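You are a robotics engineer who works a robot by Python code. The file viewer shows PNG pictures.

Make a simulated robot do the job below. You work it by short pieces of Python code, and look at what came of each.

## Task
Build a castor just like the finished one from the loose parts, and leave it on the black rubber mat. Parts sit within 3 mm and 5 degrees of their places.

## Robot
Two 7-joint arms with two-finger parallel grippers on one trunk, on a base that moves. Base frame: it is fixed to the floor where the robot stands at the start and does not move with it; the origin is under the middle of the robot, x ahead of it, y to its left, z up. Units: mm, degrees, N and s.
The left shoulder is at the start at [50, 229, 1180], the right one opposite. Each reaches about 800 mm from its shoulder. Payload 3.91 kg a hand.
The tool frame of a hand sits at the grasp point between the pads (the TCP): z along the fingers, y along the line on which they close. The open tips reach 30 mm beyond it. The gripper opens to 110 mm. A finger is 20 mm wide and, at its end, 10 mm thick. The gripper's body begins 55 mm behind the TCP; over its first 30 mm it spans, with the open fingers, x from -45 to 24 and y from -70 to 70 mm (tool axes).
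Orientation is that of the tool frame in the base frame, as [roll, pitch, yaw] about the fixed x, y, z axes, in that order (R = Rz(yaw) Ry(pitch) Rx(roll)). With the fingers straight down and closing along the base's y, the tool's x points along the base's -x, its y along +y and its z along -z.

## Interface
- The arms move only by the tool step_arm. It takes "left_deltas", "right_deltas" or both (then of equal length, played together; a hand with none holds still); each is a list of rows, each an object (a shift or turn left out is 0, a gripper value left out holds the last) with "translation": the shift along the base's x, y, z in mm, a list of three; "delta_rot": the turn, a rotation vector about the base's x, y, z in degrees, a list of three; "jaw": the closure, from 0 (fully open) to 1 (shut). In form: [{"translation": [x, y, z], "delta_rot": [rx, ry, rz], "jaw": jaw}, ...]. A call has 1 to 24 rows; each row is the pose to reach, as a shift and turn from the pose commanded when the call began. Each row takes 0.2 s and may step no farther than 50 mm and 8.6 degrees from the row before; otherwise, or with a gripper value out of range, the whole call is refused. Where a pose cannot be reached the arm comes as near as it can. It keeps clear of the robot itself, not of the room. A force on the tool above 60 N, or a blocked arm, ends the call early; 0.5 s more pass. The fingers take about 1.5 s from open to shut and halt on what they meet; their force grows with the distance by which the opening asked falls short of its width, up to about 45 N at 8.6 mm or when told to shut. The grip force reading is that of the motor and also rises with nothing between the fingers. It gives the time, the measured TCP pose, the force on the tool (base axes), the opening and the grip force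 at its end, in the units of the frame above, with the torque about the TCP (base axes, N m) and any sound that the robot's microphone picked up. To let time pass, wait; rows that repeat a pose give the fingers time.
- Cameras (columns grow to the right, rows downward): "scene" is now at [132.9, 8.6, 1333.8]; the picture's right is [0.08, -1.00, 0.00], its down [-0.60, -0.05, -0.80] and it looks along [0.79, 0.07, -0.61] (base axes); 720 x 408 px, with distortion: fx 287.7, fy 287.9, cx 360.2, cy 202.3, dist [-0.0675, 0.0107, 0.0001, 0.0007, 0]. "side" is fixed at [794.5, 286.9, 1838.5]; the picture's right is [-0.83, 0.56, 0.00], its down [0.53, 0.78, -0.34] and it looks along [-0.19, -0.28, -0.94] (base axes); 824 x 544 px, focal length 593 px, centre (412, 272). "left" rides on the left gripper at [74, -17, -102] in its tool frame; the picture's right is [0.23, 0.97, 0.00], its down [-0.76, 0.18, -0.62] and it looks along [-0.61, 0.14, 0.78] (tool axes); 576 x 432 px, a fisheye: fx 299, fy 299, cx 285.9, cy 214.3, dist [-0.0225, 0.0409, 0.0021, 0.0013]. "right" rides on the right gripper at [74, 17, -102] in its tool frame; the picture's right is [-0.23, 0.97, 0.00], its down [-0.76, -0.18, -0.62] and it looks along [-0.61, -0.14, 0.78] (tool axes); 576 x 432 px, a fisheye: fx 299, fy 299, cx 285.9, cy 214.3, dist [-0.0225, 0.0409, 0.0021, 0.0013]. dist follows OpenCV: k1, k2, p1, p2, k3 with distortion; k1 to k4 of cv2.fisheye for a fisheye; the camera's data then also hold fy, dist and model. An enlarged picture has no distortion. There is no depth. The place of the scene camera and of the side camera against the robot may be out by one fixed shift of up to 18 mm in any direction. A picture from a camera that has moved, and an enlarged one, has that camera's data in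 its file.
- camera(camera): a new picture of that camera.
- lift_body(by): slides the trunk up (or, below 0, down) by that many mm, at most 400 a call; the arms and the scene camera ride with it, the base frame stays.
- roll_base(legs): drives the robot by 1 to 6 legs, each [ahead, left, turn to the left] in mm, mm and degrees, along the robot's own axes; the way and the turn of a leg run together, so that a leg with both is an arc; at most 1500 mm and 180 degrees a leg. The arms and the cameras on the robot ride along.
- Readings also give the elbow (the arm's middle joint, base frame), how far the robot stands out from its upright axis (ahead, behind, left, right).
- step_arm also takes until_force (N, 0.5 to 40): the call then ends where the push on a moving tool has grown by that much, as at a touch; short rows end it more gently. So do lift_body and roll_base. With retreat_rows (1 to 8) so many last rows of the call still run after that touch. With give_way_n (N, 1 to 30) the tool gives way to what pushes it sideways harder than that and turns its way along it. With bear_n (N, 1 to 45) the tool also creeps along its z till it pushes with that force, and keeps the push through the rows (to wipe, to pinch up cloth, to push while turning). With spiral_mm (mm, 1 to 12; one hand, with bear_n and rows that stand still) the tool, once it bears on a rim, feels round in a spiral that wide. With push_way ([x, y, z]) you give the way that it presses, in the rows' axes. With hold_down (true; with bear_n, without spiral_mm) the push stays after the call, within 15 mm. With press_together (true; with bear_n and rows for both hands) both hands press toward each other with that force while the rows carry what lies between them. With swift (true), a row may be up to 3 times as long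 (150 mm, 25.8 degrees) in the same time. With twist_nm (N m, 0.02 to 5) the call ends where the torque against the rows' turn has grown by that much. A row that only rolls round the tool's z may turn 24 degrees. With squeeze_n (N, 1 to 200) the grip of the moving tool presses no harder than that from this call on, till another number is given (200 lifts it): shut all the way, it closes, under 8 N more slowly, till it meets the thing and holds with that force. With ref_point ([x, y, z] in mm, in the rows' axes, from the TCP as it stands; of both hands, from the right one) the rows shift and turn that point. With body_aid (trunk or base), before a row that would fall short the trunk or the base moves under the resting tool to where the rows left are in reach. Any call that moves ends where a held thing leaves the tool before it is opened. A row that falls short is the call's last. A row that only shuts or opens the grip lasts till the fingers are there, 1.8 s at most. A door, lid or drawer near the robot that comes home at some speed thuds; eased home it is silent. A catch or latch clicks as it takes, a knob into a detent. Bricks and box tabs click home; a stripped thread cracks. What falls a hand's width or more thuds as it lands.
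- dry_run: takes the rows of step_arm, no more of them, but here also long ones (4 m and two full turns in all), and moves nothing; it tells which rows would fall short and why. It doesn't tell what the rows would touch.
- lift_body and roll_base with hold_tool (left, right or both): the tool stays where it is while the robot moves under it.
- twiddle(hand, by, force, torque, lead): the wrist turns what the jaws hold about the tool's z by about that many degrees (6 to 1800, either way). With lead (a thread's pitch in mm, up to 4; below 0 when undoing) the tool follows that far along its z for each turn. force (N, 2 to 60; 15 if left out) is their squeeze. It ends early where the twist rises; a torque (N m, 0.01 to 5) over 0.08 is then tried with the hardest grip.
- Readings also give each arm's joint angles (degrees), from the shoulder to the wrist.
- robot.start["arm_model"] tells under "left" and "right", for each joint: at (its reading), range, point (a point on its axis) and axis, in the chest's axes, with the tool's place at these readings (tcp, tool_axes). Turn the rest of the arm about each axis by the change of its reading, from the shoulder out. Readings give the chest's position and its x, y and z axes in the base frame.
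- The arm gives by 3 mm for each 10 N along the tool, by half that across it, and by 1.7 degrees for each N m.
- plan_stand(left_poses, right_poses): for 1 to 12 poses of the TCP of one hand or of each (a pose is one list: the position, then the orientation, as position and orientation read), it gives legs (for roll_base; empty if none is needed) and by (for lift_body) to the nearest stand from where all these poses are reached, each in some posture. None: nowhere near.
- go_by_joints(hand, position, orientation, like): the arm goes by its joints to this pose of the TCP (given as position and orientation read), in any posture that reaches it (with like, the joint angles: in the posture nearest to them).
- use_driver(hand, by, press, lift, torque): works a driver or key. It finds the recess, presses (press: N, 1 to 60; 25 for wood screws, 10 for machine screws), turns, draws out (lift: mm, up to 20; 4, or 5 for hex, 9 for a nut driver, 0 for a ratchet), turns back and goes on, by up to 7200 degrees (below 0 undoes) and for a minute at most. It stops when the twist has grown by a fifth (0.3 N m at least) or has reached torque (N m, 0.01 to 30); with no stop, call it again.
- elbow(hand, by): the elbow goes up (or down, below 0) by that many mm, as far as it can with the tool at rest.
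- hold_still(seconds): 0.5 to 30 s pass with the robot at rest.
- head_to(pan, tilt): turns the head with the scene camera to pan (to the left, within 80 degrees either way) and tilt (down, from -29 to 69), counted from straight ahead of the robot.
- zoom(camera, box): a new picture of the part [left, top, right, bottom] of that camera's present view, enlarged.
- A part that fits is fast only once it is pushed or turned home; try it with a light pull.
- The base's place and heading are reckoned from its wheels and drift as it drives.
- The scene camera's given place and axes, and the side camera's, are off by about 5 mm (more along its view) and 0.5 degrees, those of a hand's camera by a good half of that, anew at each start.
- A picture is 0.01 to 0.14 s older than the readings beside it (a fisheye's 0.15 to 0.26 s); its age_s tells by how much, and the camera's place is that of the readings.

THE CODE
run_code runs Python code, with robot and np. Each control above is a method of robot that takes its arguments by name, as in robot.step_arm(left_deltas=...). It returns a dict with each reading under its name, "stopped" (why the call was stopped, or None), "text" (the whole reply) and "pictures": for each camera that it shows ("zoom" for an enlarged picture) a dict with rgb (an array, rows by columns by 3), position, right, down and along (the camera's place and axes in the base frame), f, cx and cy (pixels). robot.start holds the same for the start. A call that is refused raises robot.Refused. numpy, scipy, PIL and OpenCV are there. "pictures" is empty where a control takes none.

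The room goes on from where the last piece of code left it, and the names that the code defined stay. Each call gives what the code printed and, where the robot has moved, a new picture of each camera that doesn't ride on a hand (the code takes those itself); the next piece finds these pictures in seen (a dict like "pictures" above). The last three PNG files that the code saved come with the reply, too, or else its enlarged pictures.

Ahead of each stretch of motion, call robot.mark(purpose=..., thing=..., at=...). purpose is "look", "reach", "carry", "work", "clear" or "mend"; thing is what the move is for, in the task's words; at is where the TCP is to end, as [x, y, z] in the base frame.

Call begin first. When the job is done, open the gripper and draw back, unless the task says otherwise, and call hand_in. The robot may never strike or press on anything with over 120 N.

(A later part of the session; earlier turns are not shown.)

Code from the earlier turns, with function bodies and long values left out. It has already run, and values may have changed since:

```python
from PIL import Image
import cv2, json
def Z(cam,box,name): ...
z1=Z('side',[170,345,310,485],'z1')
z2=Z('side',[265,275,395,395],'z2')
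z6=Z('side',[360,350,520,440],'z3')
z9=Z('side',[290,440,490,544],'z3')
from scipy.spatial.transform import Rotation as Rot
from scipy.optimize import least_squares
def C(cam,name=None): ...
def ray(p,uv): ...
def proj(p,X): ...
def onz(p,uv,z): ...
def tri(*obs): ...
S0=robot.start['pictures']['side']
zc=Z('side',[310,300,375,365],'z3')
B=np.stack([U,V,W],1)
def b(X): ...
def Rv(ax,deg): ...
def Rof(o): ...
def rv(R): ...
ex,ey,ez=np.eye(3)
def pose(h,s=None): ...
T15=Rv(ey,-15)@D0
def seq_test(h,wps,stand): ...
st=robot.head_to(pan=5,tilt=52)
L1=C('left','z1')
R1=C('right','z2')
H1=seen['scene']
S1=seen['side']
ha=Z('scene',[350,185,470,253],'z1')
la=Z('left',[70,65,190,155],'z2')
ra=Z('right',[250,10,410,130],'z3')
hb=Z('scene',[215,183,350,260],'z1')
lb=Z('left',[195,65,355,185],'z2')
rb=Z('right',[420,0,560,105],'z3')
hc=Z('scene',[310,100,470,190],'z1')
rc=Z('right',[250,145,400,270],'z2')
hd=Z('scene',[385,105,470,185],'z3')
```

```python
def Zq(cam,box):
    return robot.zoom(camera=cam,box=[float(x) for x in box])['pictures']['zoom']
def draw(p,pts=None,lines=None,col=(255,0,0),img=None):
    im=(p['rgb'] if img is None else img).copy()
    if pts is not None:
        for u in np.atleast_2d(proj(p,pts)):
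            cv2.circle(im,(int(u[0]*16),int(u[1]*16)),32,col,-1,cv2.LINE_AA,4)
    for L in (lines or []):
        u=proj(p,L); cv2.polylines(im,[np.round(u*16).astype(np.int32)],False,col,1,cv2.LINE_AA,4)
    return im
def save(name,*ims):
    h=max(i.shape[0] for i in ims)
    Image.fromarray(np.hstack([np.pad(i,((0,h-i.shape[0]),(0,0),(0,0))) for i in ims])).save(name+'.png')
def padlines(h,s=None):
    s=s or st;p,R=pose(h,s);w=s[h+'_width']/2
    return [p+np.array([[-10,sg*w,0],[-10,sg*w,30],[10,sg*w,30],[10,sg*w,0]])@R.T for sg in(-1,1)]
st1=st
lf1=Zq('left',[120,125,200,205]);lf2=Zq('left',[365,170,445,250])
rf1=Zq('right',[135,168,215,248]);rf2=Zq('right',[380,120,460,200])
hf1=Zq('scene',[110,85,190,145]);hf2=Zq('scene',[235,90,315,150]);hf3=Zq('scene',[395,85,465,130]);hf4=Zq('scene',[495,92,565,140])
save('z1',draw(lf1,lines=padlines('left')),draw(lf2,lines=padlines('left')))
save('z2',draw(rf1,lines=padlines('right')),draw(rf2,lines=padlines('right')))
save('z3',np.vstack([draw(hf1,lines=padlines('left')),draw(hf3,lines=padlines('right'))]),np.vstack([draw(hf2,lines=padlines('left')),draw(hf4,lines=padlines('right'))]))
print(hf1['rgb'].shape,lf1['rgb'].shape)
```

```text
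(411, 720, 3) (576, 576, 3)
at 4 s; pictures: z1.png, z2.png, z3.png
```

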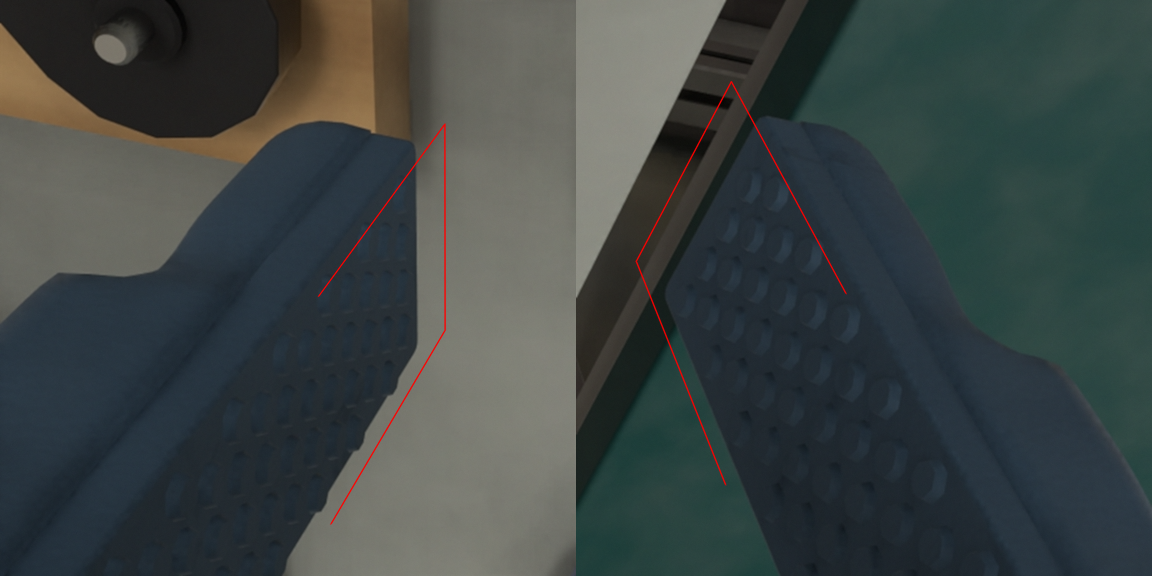

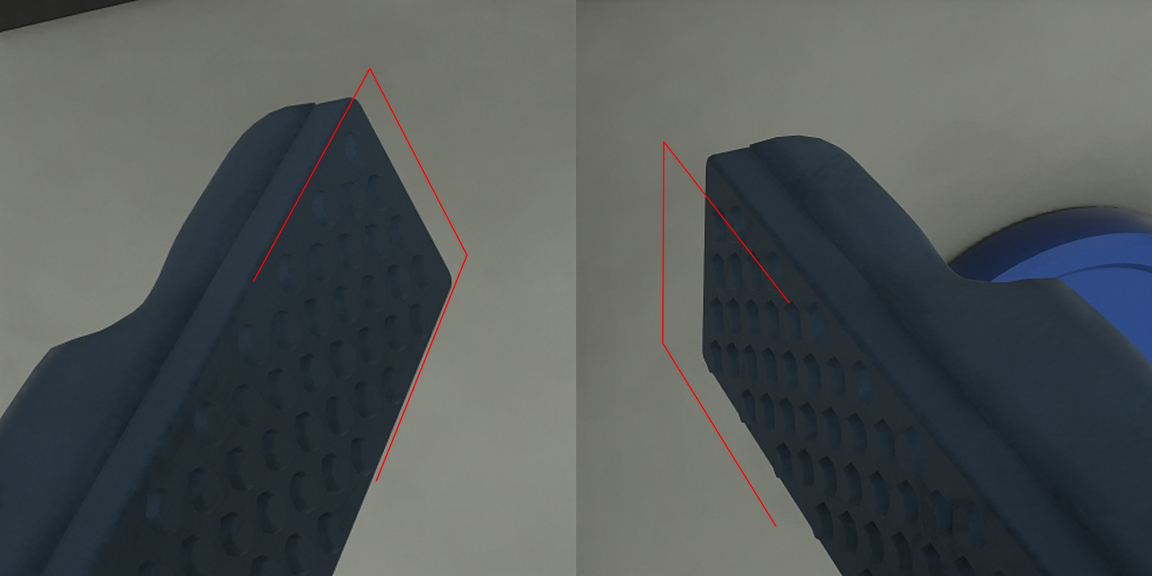

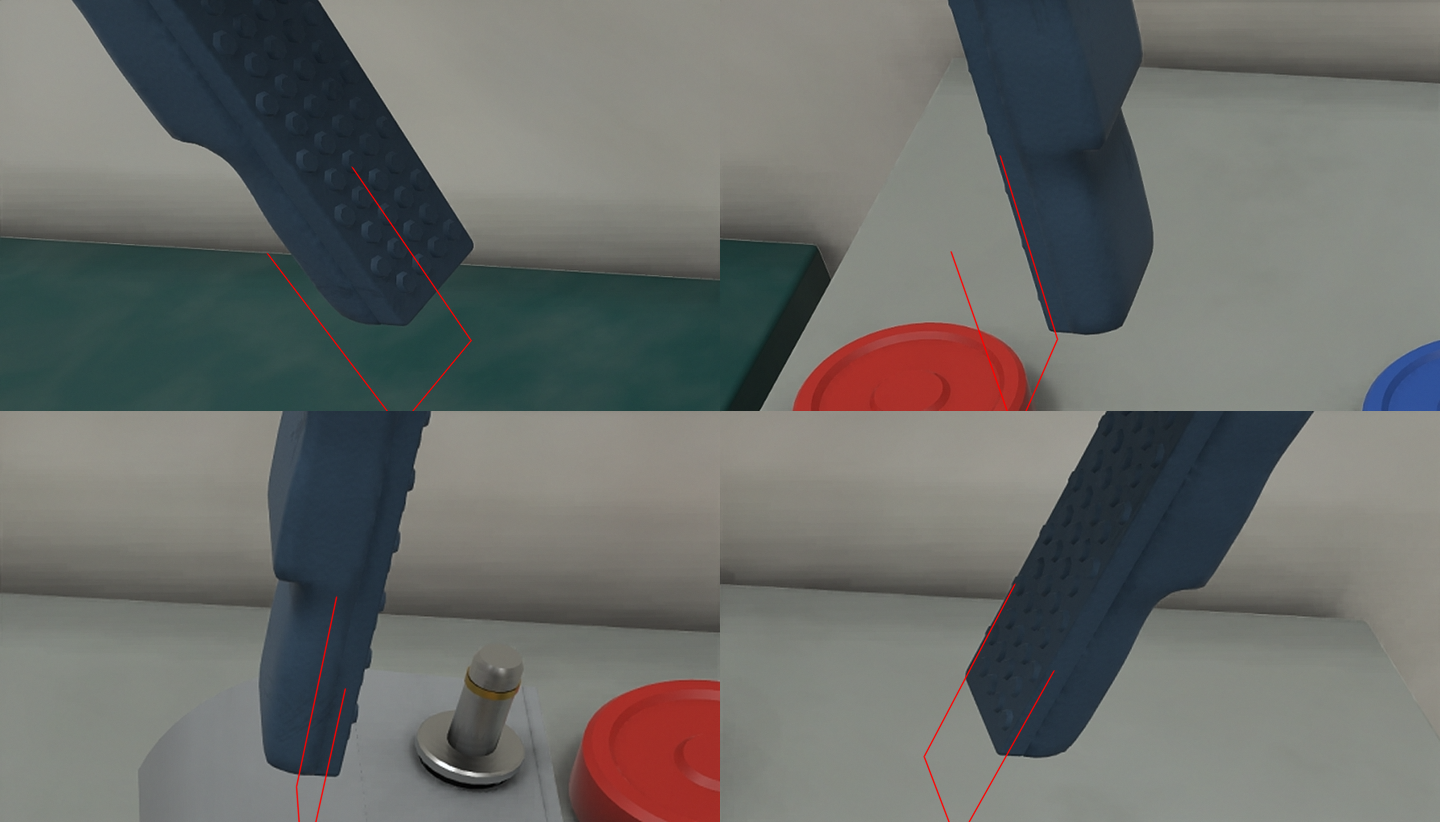

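```python
OBS=[]  # (cam, shot, pic, name, uv)
def ob(cam,shot,pic,**k):
    for n,uv in k.items(): OBS.append((cam,shot,pic,n,np.array(uv,float)))
ob('side',0,z2,NR=(295,71),NL=(631,289),FL=(505,475),FR=(163,246))
ob('side',0,zc,axle=(398,337),stem=(49,115))
ob('side',0,z6,hole=(206,316),hNL=(405,204),hNR=(240,98),hFL=(257,429),hFR=(86,315),w1=(644,316))
ob('side',0,z1,sstem=(264,229));ob('side',0,z9,w2=(217,307))
ob('side',0,S0,m1=(228,198),m3=(244,330),m4=(163,275),tc=(587,391))
ob('scene',1,ha,FL=(103,80),FR=(590,114),NL=(85,301),NR=(619,340),NLb=(82,346),axle=(243,119),stem=(537,166))
ob('scene',1,hb,hole=(555.5,77.5),hNL=(443,286),hNR=(624,298),hFL=(479,30),hFR=(651,40),w1=(186,262))
ob('scene',1,hd,sstem=(452,38));ob('scene',1,hc,w2=(105,228))
ob('scene',1,H1,m3=(469.5,201),m4=(559,207),m1=(594.5,295.5),tc=(155.5,291))
ob('left',1,la,NR=(80,179),NL=(500,274),FR=(138,387),NLb=(520,259),axle=(360,385),stem=(139,323))
ob('left',1,lb,hole=(143,393),hNL=(247,226),hNR=(95,192),hFL=(209,446),hFR=(66,421),w1=(447,264))
ob('left',1,L1,m3=(70,139),tc=(427.5,62))
ob('right',1,ra,NR=(30,255),NL=(496,123),FL=(491,392),FR=(92,488),axle=(397,321),stem=(130,380))
ob('right',1,rb,hole=(133,423),hNR=(59,289),hFR=(67,475),w1=(420,163))
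ob('right',1,rc,sstem=(236,483))
ob('right',1,R1,m3=(244,137),m4=(133.5,169.5),m1=(81,60.5))
PADS=[] # cam, shot, pic, hand, sx, sy, uv
for pic,sx,sy,uv in [(lf1,1,-1,(416,141)),(lf1,-1,-1,(417,349)),(lf2,1,1,(187,114)),(lf2,-1,1,(89,293))]: PADS.append(('left',1,pic,'left',sx,sy,uv))
for pic,sx,sy,uv in [(rf1,1,-1,(356,96)),(rf1,-1,-1,(453,281)),(rf2,1,1,(131,156)),(rf2,-1,1,(126,359))]: PADS.append(('right',1,pic,'right',sx,sy,uv))
for pic,h,sx,sy,uv in [(hf1,'left',1,1,(407,326)),(hf1,'left',-1,1,(475,246)),(hf2,'left',1,-1,(330,332)),(hf3,'right',1,1,(340,365)),(hf4,'right',1,-1,(278,344)),(hf4,'right',-1,-1,(245,266))]: PADS.append(('scene',1,pic,h,sx,sy,uv))
STS={1:st1}
CAMS=['left','right','scene','side']
def cor(pic,e,sh=None):
    A=np.stack([pic['right'],pic['down'],pic['along']],1)
    pos=pic['position']+A@e[:3];A2=A@Rot.from_rotvec(np.radians(e[3:6])).as_matrix()
    if sh is not None:
        pos=pos+sh[:3];A2=Rot.from_rotvec(np.radians(sh[3:])).as_matrix()@A2
    q=dict(pic);q.update(position=pos,right=A2[:,0],down=A2[:,1],along=A2[:,2]);return q
def camray(pic,uv):
    A=np.stack([pic['right'],pic['down'],pic['along']],1);return np.linalg.solve(A,ray(pic,uv))
def BA(verbose=True):
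    global CE,PT,PADG,SH
    names=sorted({o[3] for o in OBS});shots=sorted({(o[0],o[1]) for o in OBS+PADS if o[0]!='side'})
    X0=[tri(*[(o[2],o[4]) for o in OBS if o[3]==n])[0] for n in names]
    x0=np.concatenate([np.zeros(24),[9.7,0.7,30],np.zeros(6*len(shots)),np.ravel(X0)])
    rays=[camray(o[2],o[4]) for o in OBS];prays=[camray(o[2],o[6]) for o in PADS]
    def unpack(x):
        return dict(zip(CAMS,x[:24].reshape(4,6))),x[24:27],dict(zip(shots,x[27:27+6*len(shots)].reshape(-1,6))),dict(zip(names,x[27+6*len(shots):].reshape(-1,3)))
    def res(x):
        ce,g,sh,pt=unpack(x);r=[];cache={}
        def one(cam,shot,pic,X,d,px):
            k=id(pic)
            if k not in cache:
                q=cor(pic,ce[cam],sh.get((cam,shot)));cache[k]=(q['position'],np.stack([q['right'],q['down'],q['along']],1))
            o,A=cache[k];c=(X-o)@A;n=np.linalg.norm(c);c=c/n
            return (c-d)/np.hypot(px/pic['f'],0.15/n)
        for o,d in zip(OBS,rays): r.append(one(o[0],o[1],o[2],pt[o[3]],d,1.0))
        for o,d in zip(PADS,prays):
            s=STS[o[1]];p,R=pose(o[3],s);X=p+R@np.array([o[4]*g[0],o[5]*(s[o[3]+'_width']/2+g[1]),g[2]])
            if o[0]==o[3]:
                q=cor(o[2],ce[o[0]]);c=(X-q['position'])@np.stack([q['right'],q['down'],q['along']],1);n=np.linalg.norm(c);r.append((c/n-d)*n/0.25)
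            else: r.append(one(o[0],o[1],o[2],X+sh.get((o[3],o[1]),np.zeros(6))[:3],d,4.0))
        for c in CAMS: r.append(ce[c]/(np.array([2,2,3,.3,.3,.3]) if c in('left','right') else np.array([15,15,15,.7,.7,.7])))
        r.append((g-[9.7,0.7,30])/[0.5,0.5,0.5])
        for k in shots: r.append(sh[k]/[.6,.6,.6,.08,.08,.08])
        return np.concatenate(r)
    s=least_squares(res,x0,loss='soft_l1',f_scale=2,max_nfev=25)
    CE,PADG,SH,PT=unpack(s.x)
    if verbose:
        r=res(s.x);print('cost',s.cost,len(r))
        for i,o in enumerate(OBS+PADS):
            e=np.linalg.norm(r[3*i:3*i+3])
            if e>2.5: print('big',o[0],o[1],o[3],round(e,1))
        for c in CAMS: print(c,CE[c])
        print(PADG);
        for k in SH: print(k,SH[k])
        for n in names: print(n,b(PT[n]))
BA()
for h,p in (('left',L1),('right',R1)):
    pp,R=pose(h);print(h,(p['position']-pp)@R,np.stack([p['right'],p['down'],p['along']])@R*100)
```

```text
cost 31.823653840871884 282
left [-0.11 -0.69  1.8  -0.12 -0.05 -0.19]
right [-1.01 -0.45  1.33 -0.16 -0.02  0.02]
scene [-7.02 11.52  0.08  0.41  0.5  -0.15]
side [ 2.85 -2.14  8.23 -0.16  0.37  0.38]
[ 9.76  0.76 25.89]
('left', 1) [ 0.16 -0.14  0.38 -0.02 -0.04  0.01]
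('right', 1) [ 0.52 -0.01  0.88  0.03 -0.02  0.  ]
('scene', 1) [-0.06  0.01 -0.08 -0.   -0.01 -0.  ]
FL [ 762.25 -198.95  894.84]
FR [ 760.72 -347.68  894.24]
NL [ 683.41 -198.41  893.27]
NLb [ 683.29 -198.17  868.98]
NR [ 681.98 -346.79  893.02]
axle [ 722.58 -239.32  930.11]
hFL [770.67 -81.5  901.94]
hFR [ 770.53 -142.44  902.41]
hNL [685.62 -80.94 869.38]
hNR [ 685.45 -142.17  869.44]
hole [ 751.26 -111.89  902.18]
m1 [ 611.12 -574.06  867.56]
m3 [ 787.81 -397.42  872.01]
m4 [ 787.69 -575.61  869.03]
sstem [ 909.52 -338.44  986.49]
stem [ 721.63 -322.79  917.77]
tc [568.83 125.33 871.51]
w1 [677.87  -1.09 886.91]
w2 [ 898.62 -118.71  887.56]
left [  75.42  -17.13 -102.97] [[ 22.72  97.39  -0.13]
 [-76.11  17.68 -62.41]
 [-60.75  14.28  78.13]]
right [  73.58   15.69 -103.93] [[-22.63  97.41  -0.06]
 [-76.29 -17.76 -62.17]
 [-60.56 -14.02  78.34]]
at 4 s; pictures: none, as the robot has not moved
```

```python
import inspect
def K(cam,pic,shot=None): return cor(pic,CE[cam],SH.get((cam,shot)))
hdK=K('scene',hd,1);rcK=K('right',rc,1)
for n,a,c in [('hub',(351,228),(283,266)),('front bottom outer',(467,219),(163,304)),('front bottom in',(458,218),(173,302)),('rear outer',(249,196),(412,264)),('rear in',(260,199),(401,265)),('front top',(493,152),(160,365)),('stem',(452,38),(236,483)),('collar',(438,88),(236,431))]:
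    X,e=tri((hdK,a),(rcK,c));print(n,b(X),e)
# boss direction
raK=K('right',ra,1);laK=K('left',la,1);haK=K('scene',ha,1);zcK=K('side',zc)
print('neck end',[ (b(x[0]),x[1]) for x in [tri((raK,(286,163)),(laK,(302,226)))]])
print('body verts')
for a,c,d in [((258,255),(363,160),(272,333)),((552,352),(144,165),(465,271)),((380,499),(202,88),(433,372)),((314,181),(364,213),(268,279))]:
    X,e=tri((zcK,a),(haK,c));print(b(X),e)
print(b(onz(zcK,[(379,92),(477,160),(406,79),(481,131),(316,181),(436,219)],905)))
```

```text
hub [ 877.77 -310.97  920.1 ] [0.0, 0.0]
front bottom outer [ 877.38 -354.09  928.2 ] [0.4, 0.4]
front bottom in [ 876.94 -350.44  928.8 ] [0.3, 0.3]
rear outer [ 877.72 -269.18  933.2 ] [0.2, 0.2]
rear in [ 876.98 -273.09  933.2 ] [0.3, 0.3]
front top [ 875.8  -355.27  961.6 ] [0.1, 0.1]
stem [ 909.98 -338.56  986.1 ] [0.2, 0.2]
collar [ 904.04 -336.43  968.6 ] [0.3, 0.3]
neck end [(array([ 677.08, -263.53,  906.1 ]), [0.1, 0.1])]
body verts
[ 722.06 -274.33  915.1 ] [0.1, 0.1]
[ 708.69 -213.73  925.1 ] [1.2, 1.2]
[ 747.39 -228.75  912.  ] [0.0, 0.0]
[ 704.46 -273.98  914.2 ] [0.1, 0.1]
[[ 681.78 -275.92  905.  ]
 [ 682.7  -252.25  905.  ]
 [ 676.81 -273.02  905.  ]
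 [ 677.53 -254.89  905.  ]
 [ 702.86 -275.91  905.  ]
 [ 696.55 -252.22  905.  ]]
at 4 s; pictures: none, as the robot has not moved
```

```python
from scipy.spatial.transform import Slerp
from scipy.ndimage import gaussian_filter1d
def bp(h,s=None):
    p,R=pose(h,s);return b(p),B.T@R
def dense(h,wps,blend=15):
    p0,R0_=bp(h);P=[p0];Rs=[R0_]
    for w in wps:
        P.append(np.array(w[0],float));Rs.append(Rs[-1] if w[1] is None else w[1])
    seg=[max(np.linalg.norm(P[i+1]-P[i]),np.linalg.norm(rv(Rs[i+1]@Rs[i].T))*5.5,1e-3) for i in range(len(P)-1)]
    s=np.r_[0,np.cumsum(seg)];n=400;t=np.linspace(0,s[-1],n)
    Pd=np.stack([np.interp(t,s,np.array(P)[:,i]) for i in range(3)],1)
    Q=Slerp(s,Rot.from_matrix(Rs))(np.clip(t,0,s[-1])).as_quat()
    for i in range(1,n):
        if Q[i]@Q[i-1]<0: Q[i]*=-1
    if len(wps)>1 and blend>0:
        sg=min(blend/s[-1]*n,60)
        def sm(A):
            E=np.vstack([2*A[0]-A[:0:-1],A,2*A[-1]-A[-2::-1]]);return gaussian_filter1d(E,sg,axis=0)[n-1:2*n-1]
        Pd=sm(Pd);Q=sm(Q)
    return p0,R0_,Pd,Q,s[-1]
def ease(N):
    if N<=2: return np.arange(1,N+1)/N
    v=np.ones(N);v[0]=v[-1]=0.4
    if N>5: v[1]=v[-2]=0.78
    return np.cumsum(v)/v.sum()
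def mkrows(left=None,right=None,step=38,jaw=None,blend=15,N=None):
    D={h:dense(h,w,blend) for h,w in (('left',left),('right',right)) if w is not None}
    L=max(d[4] for d in D.values());N=N or max(2,int(np.ceil(L/step+1.64)))
    fr=ease(N);out={}
    for h,(p0,R0_,Pd,Q,_) in D.items():
        rows=[]
        for f in fr:
            x=f*(len(Pd)-1);ii=np.arange(len(Pd))
            p=np.array([np.interp(x,ii,Pd[:,k]) for k in range(3)]);q=np.array([np.interp(x,ii,Q[:,k]) for k in range(4)])
            r=dict(translation=list(map(float,B@(p-p0))),delta_rot=list(map(float,B@rv(Rot.from_quat(q).as_matrix()@R0_.T))))
            if jaw and h in jaw: r['jaw']=float(jaw[h])
            rows.append(r)
        out[h+'_deltas']=rows
    return out
def rep(s=None):
    s=s or st
    print('t',s['clock'],'stopped:',s['stopped'])
    for h in('left','right'):
        p,R=bp(h,s);print(' ',h,p,'z',R[:,2].round(3)*100,'y',R[:,1].round(3)*100,'F',b(s[h+'_force']),'T',b(s[h+'_wrist_torque']),'w',s[h+'_width'],s[h+'_grasp_force'])
    std=set(robot.start.keys())
    for k in s:
        if k not in std: print('  ',k,s[k])
def go(left=None,right=None,step=38,jaw=None,blend=15,N=None,dry=False,**kw):
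    global st
    rows=mkrows(left,right,step,jaw,blend,N)
    if dry:
        print(len(list(rows.values())[0]),'rows',robot.dry_run(**rows)['text']);return
    st=robot.step_arm(**rows,**kw);rep();return st
def mark(p,t,at): robot.mark(purpose=p,thing=t,at=list(map(float,B@np.array(at,float))))
def jw(w): return 1-w/110
ZT=869.0
TL=Rv(ez,-0.6)@T15;TR=T15
gL=np.array([677.9-1.5,-1.1,ZT+32]);gR=np.array([898.6-5,-118.7,ZT+32])
argsA=dict(left=[(gL+[-5,0,130],TL),(gL+[0,0,45],TL)],right=[(gR+[-25,-20,140],TR),(gR+[0,0,45],TR)],jaw=dict(left=jw(96),right=jw(96)),blend=25)
go(**argsA,dry=True)
```

```text
11 rows every row is in reach
at 4 s; pictures: scene, side
```

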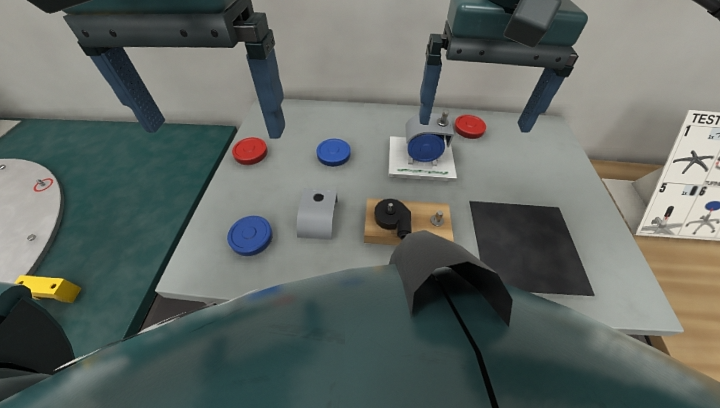

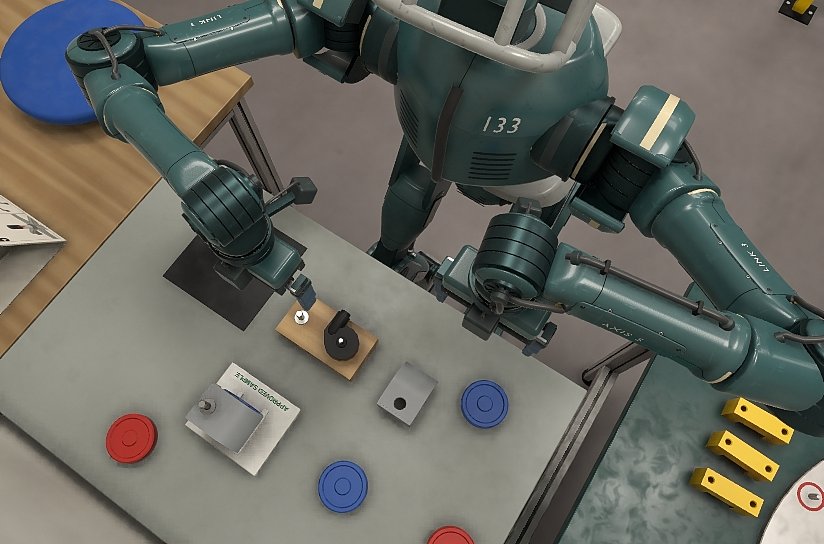

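```python
mark('reach','the two blue wheels',gL)
go(**argsA)
st2=st;STS[2]=st
print(st['text'])
import time
def ZX(cam,X,rad):
    # zoom around a bench point X with radius rad mm
    p=C(cam);Xw=B@np.array(X,float);u=proj(K(cam,p),Xw);r=rad/np.linalg.norm(Xw-p['position'])*p['f']
    h,w=p['rgb'].shape[:2]
    return Zq(cam,[max(0,u[0]-r),max(0,u[1]-r),min(w,u[0]+r),min(h,u[1]+r)])
def circ(c,r,ax=ez,n=60):
    ax=np.array(ax,float);a=np.cross(ax,[0.3,0.5,0.81]);a/=np.linalg.norm(a);c2=np.cross(ax,a);t=np.linspace(0,2*np.pi,n)
    return (np.array(c)+r*(np.outer(np.cos(t),a)+np.outer(np.sin(t),c2)))@B.T
L2=C('left');R2=C('right')
l2=ZX('left',b(PT['w1']),50);r2=ZX('right',b(PT['w2']),50)
save('z1',L2['rgb'],R2['rgb'])
save('z2',draw(K('left',l2),pts=PT['w1'],lines=[circ(b(PT['w1']),35)]),draw(K('right',r2),pts=PT['w2'],lines=[circ(b(PT['w2']),35)]))
```

```text
t 6.4 stopped: None
  left [674.5  -0.3 944.1] z [ 25.7   0.1 -96.6] y [  0.9 100.    0.3] F [ 0.27 -0.65  0.8 ] T [ 0.01 -0.   -0.02] w 95.8 0.0
  right [ 893.21 -118.58  945.3 ] z [ 25.5  -0.1 -96.7] y [  0.4 100.   -0. ] F [-0.14 -0.59  0.7 ] T [ 0.01  0.02 -0.01] w 96.0 0.1
   left joints allow a turn about the tool's z of [260.0, -100.0]
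   right joints allow a turn about the tool's z of [300.0, -50.0]
clock: 6.4
left_position: [623.5, 257.3, 944.1]
left_orientation: [179.8, 14.9, -158.1]
left_force: [0.5, -0.5, 0.8]
left_wrist_torque: [0.01, 0.0, -0.02]
left_width: 95.8
left_grasp_force: 0.0
left_joint angles: [94.6, 64.4, -107.6, 137.9, 66.5, -76.1, 77.5]
left_elbow: [381.2, 457.8, 1187.1]
right_position: [870.8, 231.5, 945.3]
right_orientation: [-180.0, 14.8, -157.8]
right_force: [0.1, -0.6, 0.7]
right_wrist_torque: [0.0, 0.02, -0.01]
right_width: 96.0
right_grasp_force: 0.1
right_joint angles: [86.3, -14.2, -95.1, 43.1, -101.9, 76.5, -121.2]
right_elbow: [748.9, -78.5, 1157.1]
left joints allow a turn about the tool's z of: [260.0, -100.0]
right joints allow a turn about the tool's z of: [300.0, -50.0]
trunk travel left (down, up): [-400.0, 103.0]
robot x, y, heading: [379.9, -75.9, 21.8]
stands out: [599.0, 295.0, 562.0, 295.0]
chest position: [380.4, -79.3, 1179.7]
chest axes: [[0.9305, 0.3664, 0.0], [-0.3664, 0.9305, 0.0], [0.0, 0.0, 1.0]]
head pan, tilt: [5.1, 52.0]
at 6 s; pictures: scene, side, z1.png, z2.png
```

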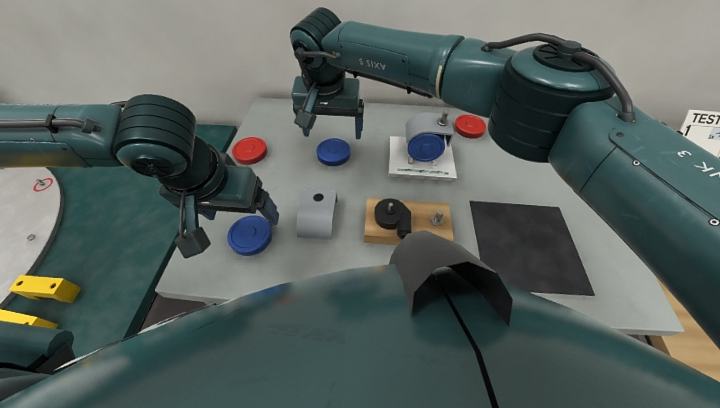

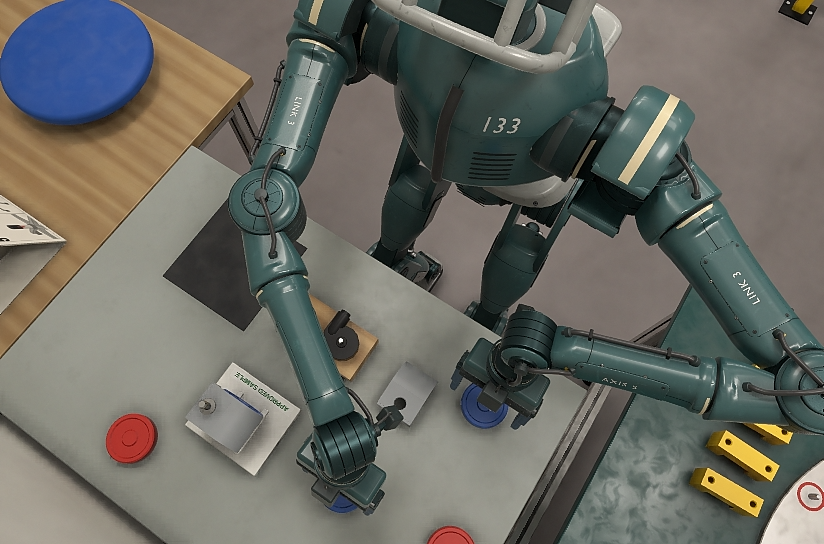

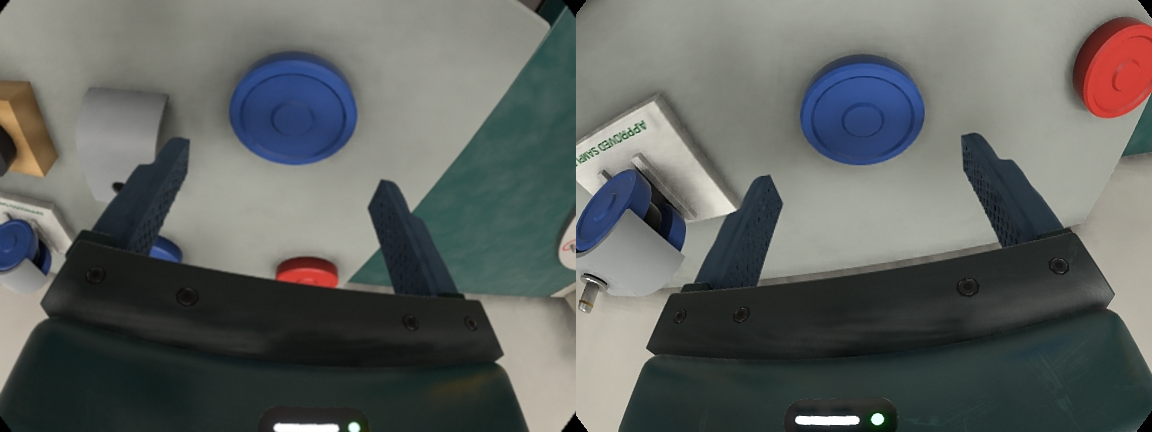

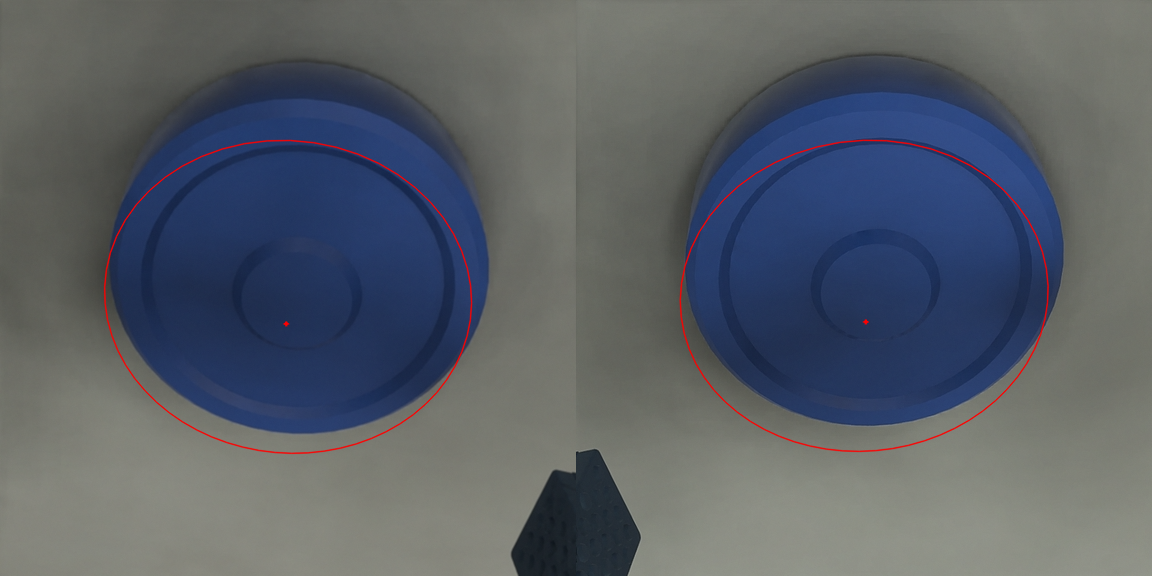

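```python
l2a=Zq('left',[0,65,110,190]);l2b=Zq('left',[70,70,200,200]);l2c=Zq('left',[350,160,430,240])
r2a=Zq('right',[0,230,90,330]);r2b=Zq('right',[150,160,230,240]);r2c=Zq('right',[365,115,445,195])
h2a=Zq('scene',[285,100,380,170]);h2b=Zq('scene',[190,190,300,260])
allp=np.array(list(PT.values()))
def dr(cam,pic,shot=None,pads=()):
    q=K(cam,pic,shot);P=allp[((allp-q['position'])@q['along'])>20]
    u=proj(q,P);P=P[(np.abs(u)<2000).all(1)]
    return draw(q,pts=P if len(P) else None)
save('z1',dr('left',l2a),dr('left',l2b),dr('left',l2c))
save('z2',dr('right',r2a),dr('right',r2b),dr('right',r2c))
save('z3',dr('scene',h2a),dr('scene',h2b))
print(h2a['position'],ha['position'])
for h,p in (('left',L2),('right',R2)):
    pp,R=pose(h);print(h,(p['position']-pp)@R,np.stack([p['right'],p['down'],p['along']])@R*100)
```

```text
[ 486.4  -28.6 1308.3] [ 486.4  -28.5 1309. ]
left [  73.08  -16.79 -101.77] [[ 22.82  97.36   0.01]
 [-76.23  17.87 -62.2 ]
 [-60.57  14.19  78.29]]
right [  73.51   16.96 -103.1 ] [[-22.66  97.41  -0.13]
 [-76.43 -17.85 -61.96]
 [-60.37 -13.94  78.49]]
at 6 s; pictures: z1.png, z2.png, z3.png
```

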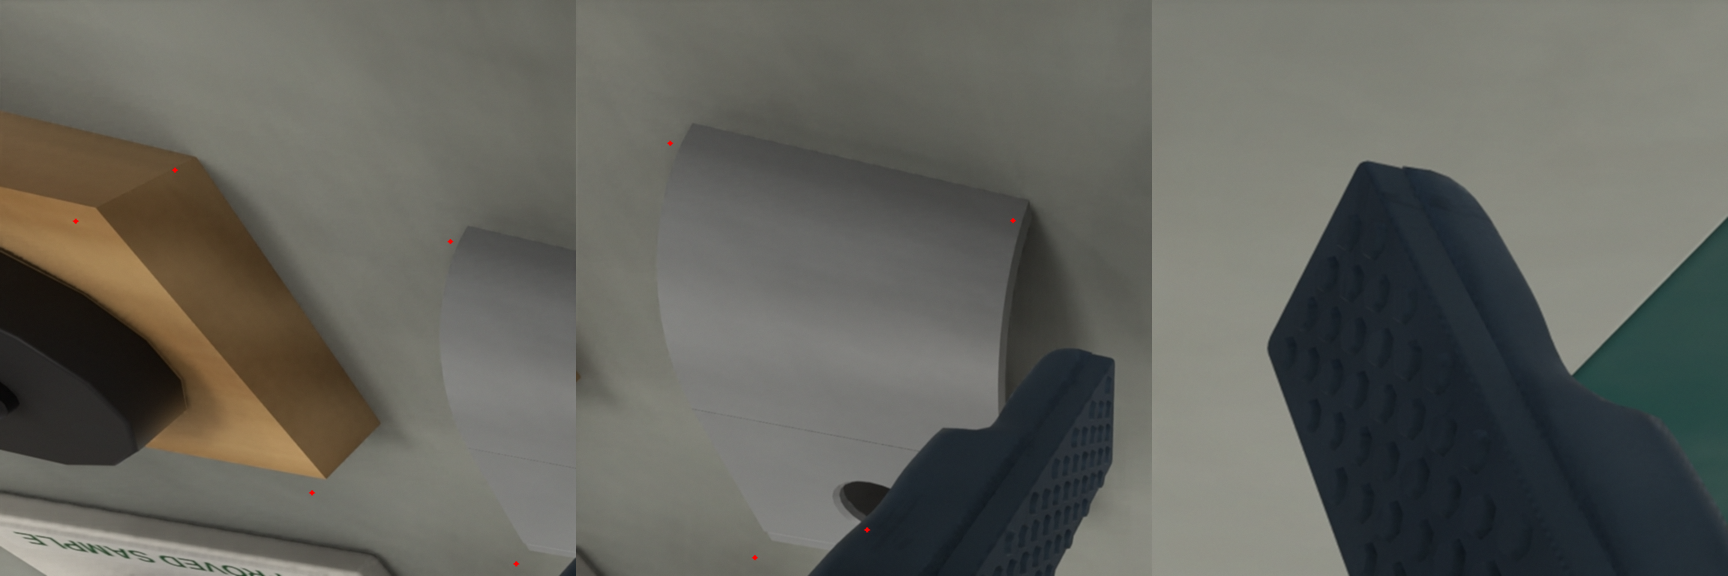

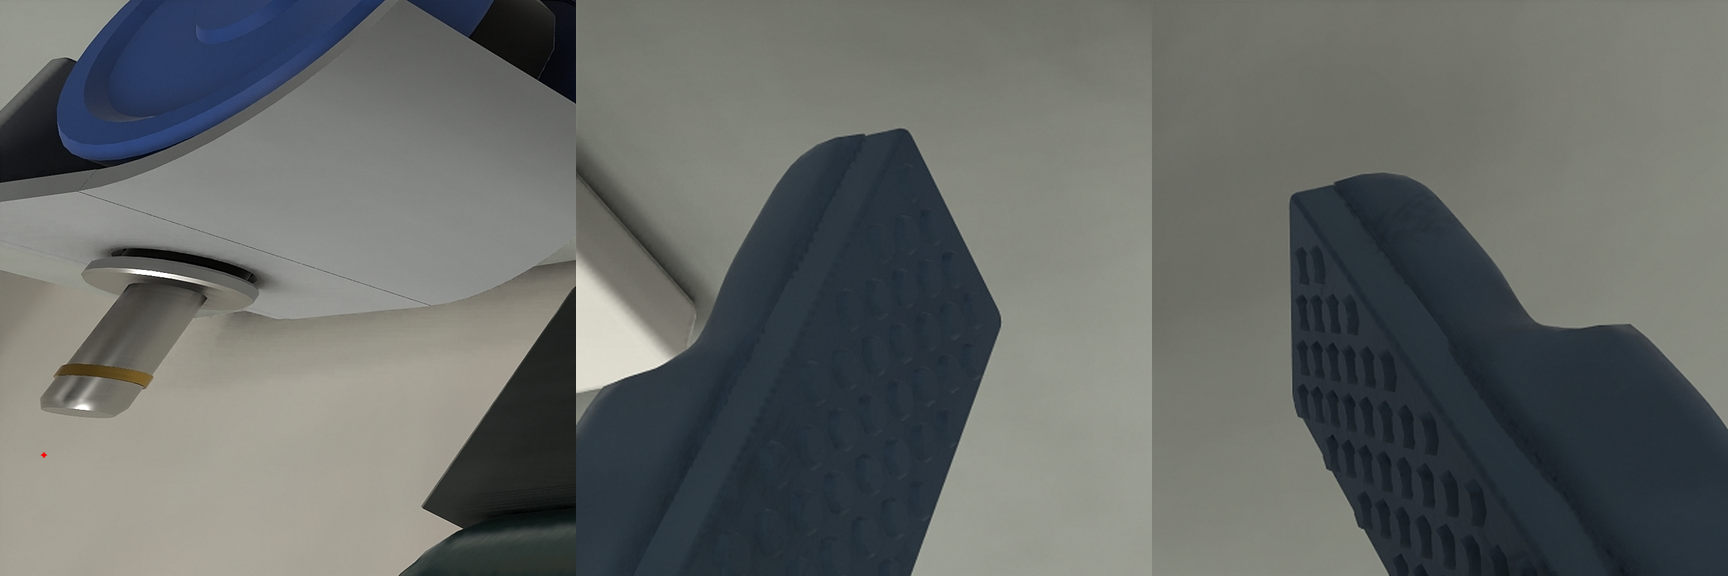

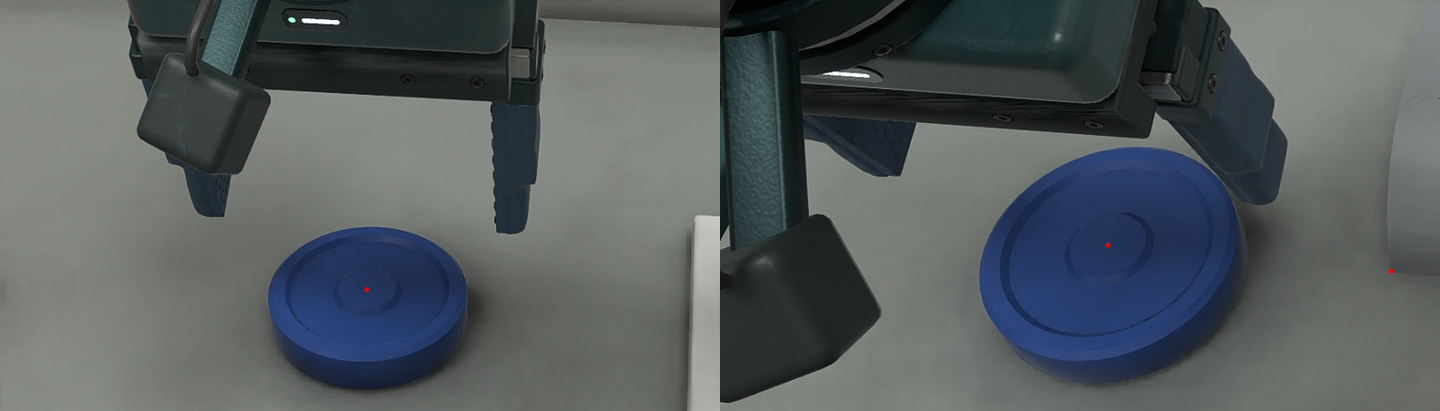

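```python
ob('left',2,l2,w1=(297,300));ob('left',2,l2a,NL=(97,207),NLb=(196,156),FL=(326,478));ob('left',2,l2b,hNR=(116,123),hNL=(453,200),hFR=(194,539))
ob('right',2,r2,w2=(300,291.5));ob('right',2,r2a,sstem=(80,413))
ob('scene',2,h2a,w2=(367,289));ob('scene',2,h2b,w1=(388,246))
ob('left',2,L2,tc=(550,26))
for pic,sx,sy,uv in [(l2b,1,-1,(539,358)),(l2b,-1,-1,(536,462)),(l2c,1,1,(210,159)),(l2c,-1,1,(114,347))]: PADS.append(('left',2,pic,'left',sx,sy,uv))
for pic,sx,sy,uv in [(r2b,1,-1,(331,127)),(r2b,-1,-1,(427,320)),(r2c,1,1,(138,193)),(r2c,-1,1,(141,402))]: PADS.append(('right',2,pic,'right',sx,sy,uv))
for pic,h,sx,sy,uv in [(h2a,'right',1,1,(224,217)),(h2a,'right',1,-1,(496,233)),(h2b,'left',1,1,(181,176))]: PADS.append(('scene',2,pic,h,sx,sy,uv))
def BA(verbose=True,shs=(.8,.12),cs=(2.5,.35)):
    global CE,PT,PADG,SH
    names=sorted({o[3] for o in OBS});shots=sorted({(o[0],o[1]) for o in OBS+PADS if o[0]!='side'})
    X0=[tri(*[(o[2],o[4]) for o in OBS if o[3]==n])[0] for n in names]
    x0=np.concatenate([np.ravel([CE[c] for c in CAMS]),PADG,np.zeros(6*len(shots)),np.ravel(X0)])
    rays=[camray(o[2],o[4]) for o in OBS];prays=[camray(o[2],o[6]) for o in PADS]
    def unpack(x):
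        return dict(zip(CAMS,x[:24].reshape(4,6))),x[24:27],dict(zip(shots,x[27:27+6*len(shots)].reshape(-1,6))),dict(zip(names,x[27+6*len(shots):].reshape(-1,3)))
    PO={(h,k):pose(h,s) for k,s in STS.items() for h in('left','right')}
    def res(x):
        ce,g,sh,pt=unpack(x);r=[];cache={}
        def one(cam,shot,pic,X,d,px,mm=0.15):
            k=id(pic)
            if k not in cache:
                q=cor(pic,ce[cam],sh.get((cam,shot)));cache[k]=(q['position'],np.stack([q['right'],q['down'],q['along']],1))
            o,A=cache[k];c=(X-o)@A;n=np.linalg.norm(c);c=c/n
            return (c-d)/np.hypot(px/pic['f'],mm/n)
        for o,d in zip(OBS,rays): r.append(one(o[0],o[1],o[2],pt[o[3]],d,1.0))
        for o,d in zip(PADS,prays):
            s=STS[o[1]];p,R=PO[o[3],o[1]];X=p+R@np.array([o[4]*g[0],o[5]*(s[o[3]+'_width']/2+g[1]),g[2]])
            if o[0]==o[3]:
                q=cor(o[2],ce[o[0]]);c=(X-q['position'])@np.stack([q['right'],q['down'],q['along']],1);n=np.linalg.norm(c);r.append((c/n-d)*n/1.0)
            else: r.append(one(o[0],o[1],o[2],X+sh.get((o[3],o[1]),np.zeros(6))[:3],d,1.0,0.9))
        for c in CAMS: r.append(ce[c]/(np.repeat(cs,3) if c in('left','right') else np.array([15,15,15,.7,.7,.7])))
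        r.append((g-[9.7,0.7,28])/[0.5,0.5,3])
        for k in shots: r.append(sh[k]/np.repeat(shs,3))
        return np.concatenate(r)
    s=least_squares(res,x0,max_nfev=25)
    CE,PADG,SH,PT=unpack(s.x)
    if verbose:
        r=res(s.x);print('cost',s.cost,len(r))
        for i,o in enumerate(OBS+PADS):
            e=np.linalg.norm(r[3*i:3*i+3])
            if e>2.5: print('big',o[0],o[1],o[3],round(e,1))
        for c in CAMS: print(c,CE[c])
        print(PADG);
        for k in SH: print(k,b(SH[k][:3]),b(SH[k][3:]))
        for n in names: print(n,b(PT[n]))
BA()
```

```text
cost 22.69417757771822 369
left [-0.28 -0.26  1.09  0.19  0.12 -0.17]
right [-1.1   0.76  2.41  0.11 -0.18 -0.16]
scene [-7.12  9.   -1.4  -0.32  0.48 -0.3 ]
side [5.68 0.4  2.15 0.   0.25 0.32]
[ 9.65  0.6  25.84]
('left', 1) [-0.36  0.37 -0.35] [-0.03  0.02  0.09]
('left', 2) [0.07 0.23 0.47] [ 0.06 -0.   -0.03]
('right', 1) [ 0.03 -0.27 -0.3 ] [0.01 0.05 0.03]
('right', 2) [ 0.3  -0.36  0.21] [-0.04 -0.07 -0.03]
('scene', 1) [-0.06  0.03 -0.02] [-0.01  0.   -0.01]
('scene', 2) [ 0.03 -0.01  0.01] [-0.    0.    0.01]
FL [ 762.22 -198.96  888.16]
FR [ 760.99 -349.65  887.93]
NL [ 682.49 -198.61  887.62]
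NLb [ 682.42 -198.5   862.15]
NR [ 681.26 -348.82  887.52]
axle [ 722.32 -239.83  924.81]
hFL [770.65 -80.06 895.07]
hFR [ 770.61 -141.77  895.81]
hNL [684.43 -79.64 862.4 ]
hNR [ 684.38 -141.68  862.46]
hole [ 751.05 -110.87  895.61]
m1 [ 609.55 -578.61  863.3 ]
m3 [ 788.07 -399.77  865.73]
m4 [ 787.28 -578.12  866.08]
sstem [ 911.99 -339.8   980.39]
stem [ 721.45 -324.34  912.4 ]
tc [565.85 131.59 860.21]
w1 [676.46   1.26 880.14]
w2 [ 900.28 -117.58  878.61]
at 6 s; pictures: none, as the robot has not moved
```

```python
ZT=862.2
gL=np.array([675.0,1.2,893.3]);gR=np.array([894.8,-117.5,892.8])
mark('reach','the two blue wheels',gL)
go(left=[(gL,TL)],right=[(gR,TR)],N=6)
if st['stopped'] is None and max(abs(st['left_force'][2]),abs(st['right_force'][2]))<4:
    st=robot.step_arm(left_deltas=[dict(jaw=1)],right_deltas=[dict(jaw=1)]);rep()
st3=st;STS[3]=st
l3=ZX('left',b(PT['w1']),52);r3=ZX('right',b(PT['w2']),52)
save('z2',draw(K('left',l3),pts=PT['w1'],lines=[circ(b(PT['w1']),35)]),draw(K('right',r3),pts=PT['w2'],lines=[circ(b(PT['w2']),35)]))
h3a=ZX('scene',b(PT['w2']),55);h3b=ZX('scene',b(PT['w1']),55)
save('z3',dr('scene',h3a),dr('scene',h3b))
```

```text
t 8.3 stopped: None
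  left [675.89  -0.87 895.6 ] z [ 26.2  -0.7 -96.5] y [  0.9 100.   -0.5] F [ 0.52  0.22 -0.1 ] T [ 0.01 -0.01  0.02] w 95.8 0.0
  right [ 895.48 -117.79  894.4 ] z [ 26.2   0.7 -96.5] y [ -0.7 100.    0.5] F [-0.65 -0.27  0.  ] T [-0.02 -0.    0.02] w 96.0 0.1
   left joints allow a turn about the tool's z of [260.0, -100.0]
   right joints allow a turn about the tool's z of [300.0, -50.0]
t 9.5 stopped: None
  left [676.02  -0.82 895.8 ] z [ 26.2  -0.7 -96.5] y [  0.9 100.   -0.5] F [ 0.27 -0.65 -0.5 ] T [ 0.03 -0.01  0.01] w 73.6 44.8
  right [ 895.34 -117.62  894.4 ] z [ 26.2   0.7 -96.5] y [ -0.7 100.    0.5] F [0.58 0.62 0.7 ] T [ 0.04 -0.02  0.03] w 74.2 45.1
   left_mean force [-0.06, -0.23, -0.06]
   right_mean force [-0.19, -0.03, -0.24]
   left joints allow a turn about the tool's z of [260.0, -100.0]
   right joints allow a turn about the tool's z of [300.0, -50.0]
at 10 s; pictures: scene, side, z2.png, z3.png
```

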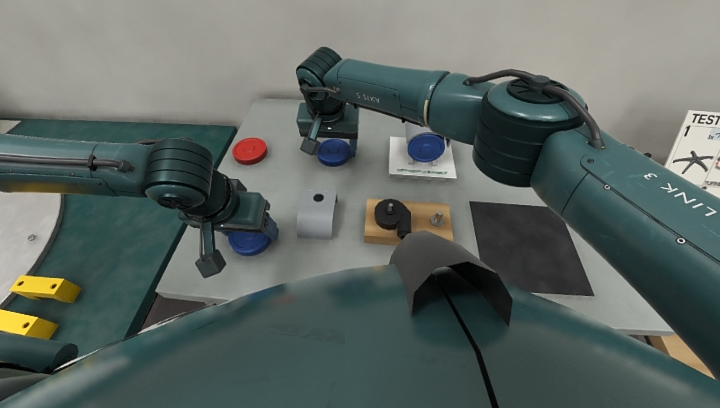

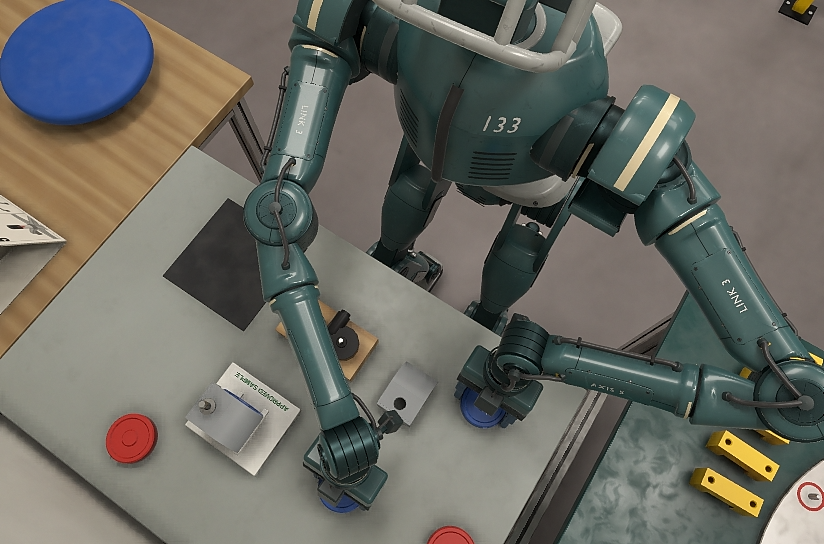

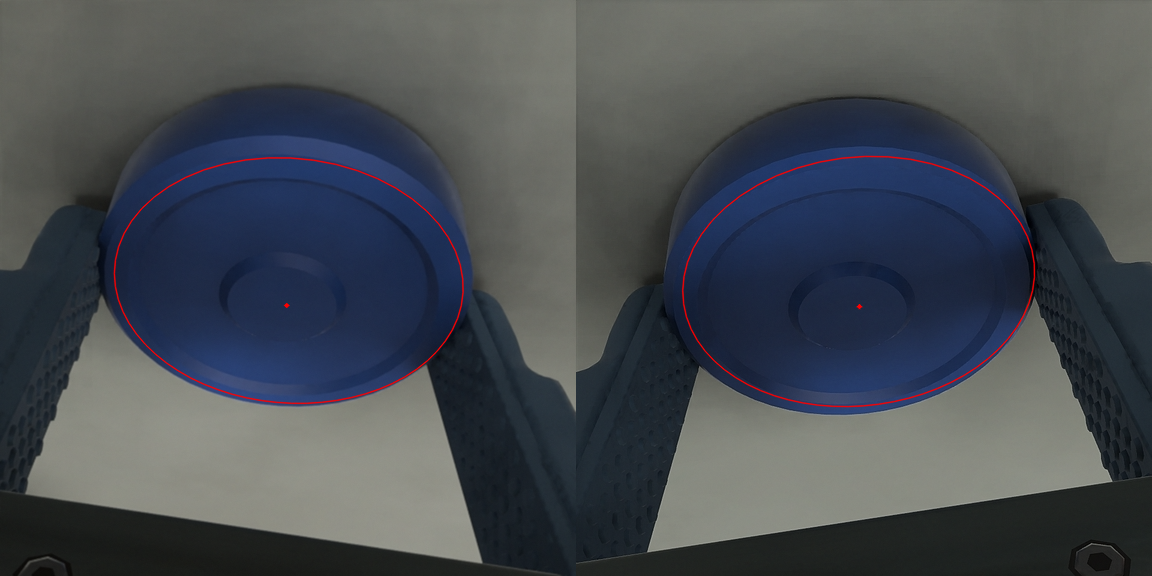

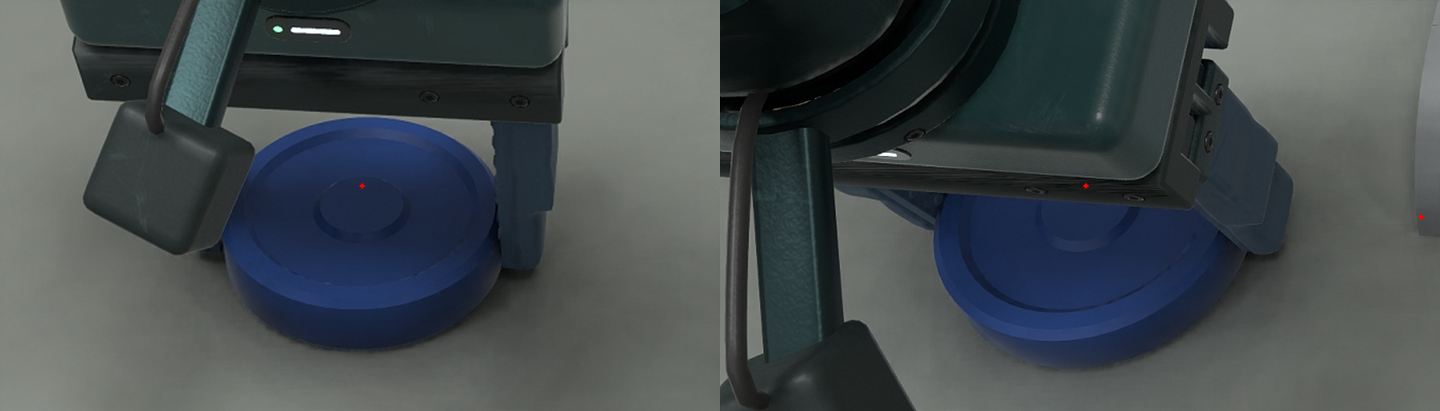

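```python
for p in (ha,h2a,h3a): print(p['position'],p['along']*100,p['right']*100)
print(st['chest position'],st['chest axes'],st['head pan, tilt'])
from scipy.ndimage import map_coordinates, gaussian_filter
def edge_pts(pic,curve,rng=6,thr=1.0,sig=1.0):
    im=gaussian_filter(pic['rgb'].astype(float),(sig,sig,0));u=proj(pic,curve);t=np.gradient(u,axis=0);t/=np.linalg.norm(t,axis=1)[:,None]+1e-9
    n=np.stack([-t[:,1],t[:,0]],1);s=np.arange(-rng,rng+.01,.25);out=[]
    for i in range(len(u)):
        P=u[i]+s[:,None]*n[i]
        if P.min()<1 or P[:,0].max()>im.shape[1]-2 or P[:,1].max()>im.shape[0]-2: continue
        v=np.stack([map_coordinates(im[...,c],[P[:,1],P[:,0]],order=1) for c in range(3)],1)
        g=gaussian_filter1d(np.linalg.norm(np.gradient(v,axis=0),axis=1)*4,2);j=g.argmax()
        if g[j]>thr and 1<j<len(s)-2: out.append((i,P[j],n[i]))
    return out
def enh(im,g=2.2):
    return np.clip(255*(im/255.)**0.8*g,0,255).astype(np.uint8)
save('z1',cv2.resize(enh(l3['rgb'],1.7),None,fx=1.5,fy=1.5),cv2.resize(enh(r3['rgb'],1.7),None,fx=1.5,fy=1.5))
```

```text
[ 486.4  -28.5 1309. ] [ 55.08  27.55 -78.79] [ 44.73 -89.44   0.  ]
[ 486.4  -28.6 1308.3] [ 55.07  27.55 -78.79] [ 44.73 -89.44  -0.01]
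[ 486.4  -28.5 1309.7] [ 55.07  27.54 -78.79] [ 44.73 -89.44   0.  ]
[379.2, -79.4, 1180.1] [[0.9305, 0.3664, 0.0], [-0.3664, 0.9305, 0.0], [0.0, 0.0, 1.0]] [5.1, 52.0]
at 10 s; pictures: z1.png
```

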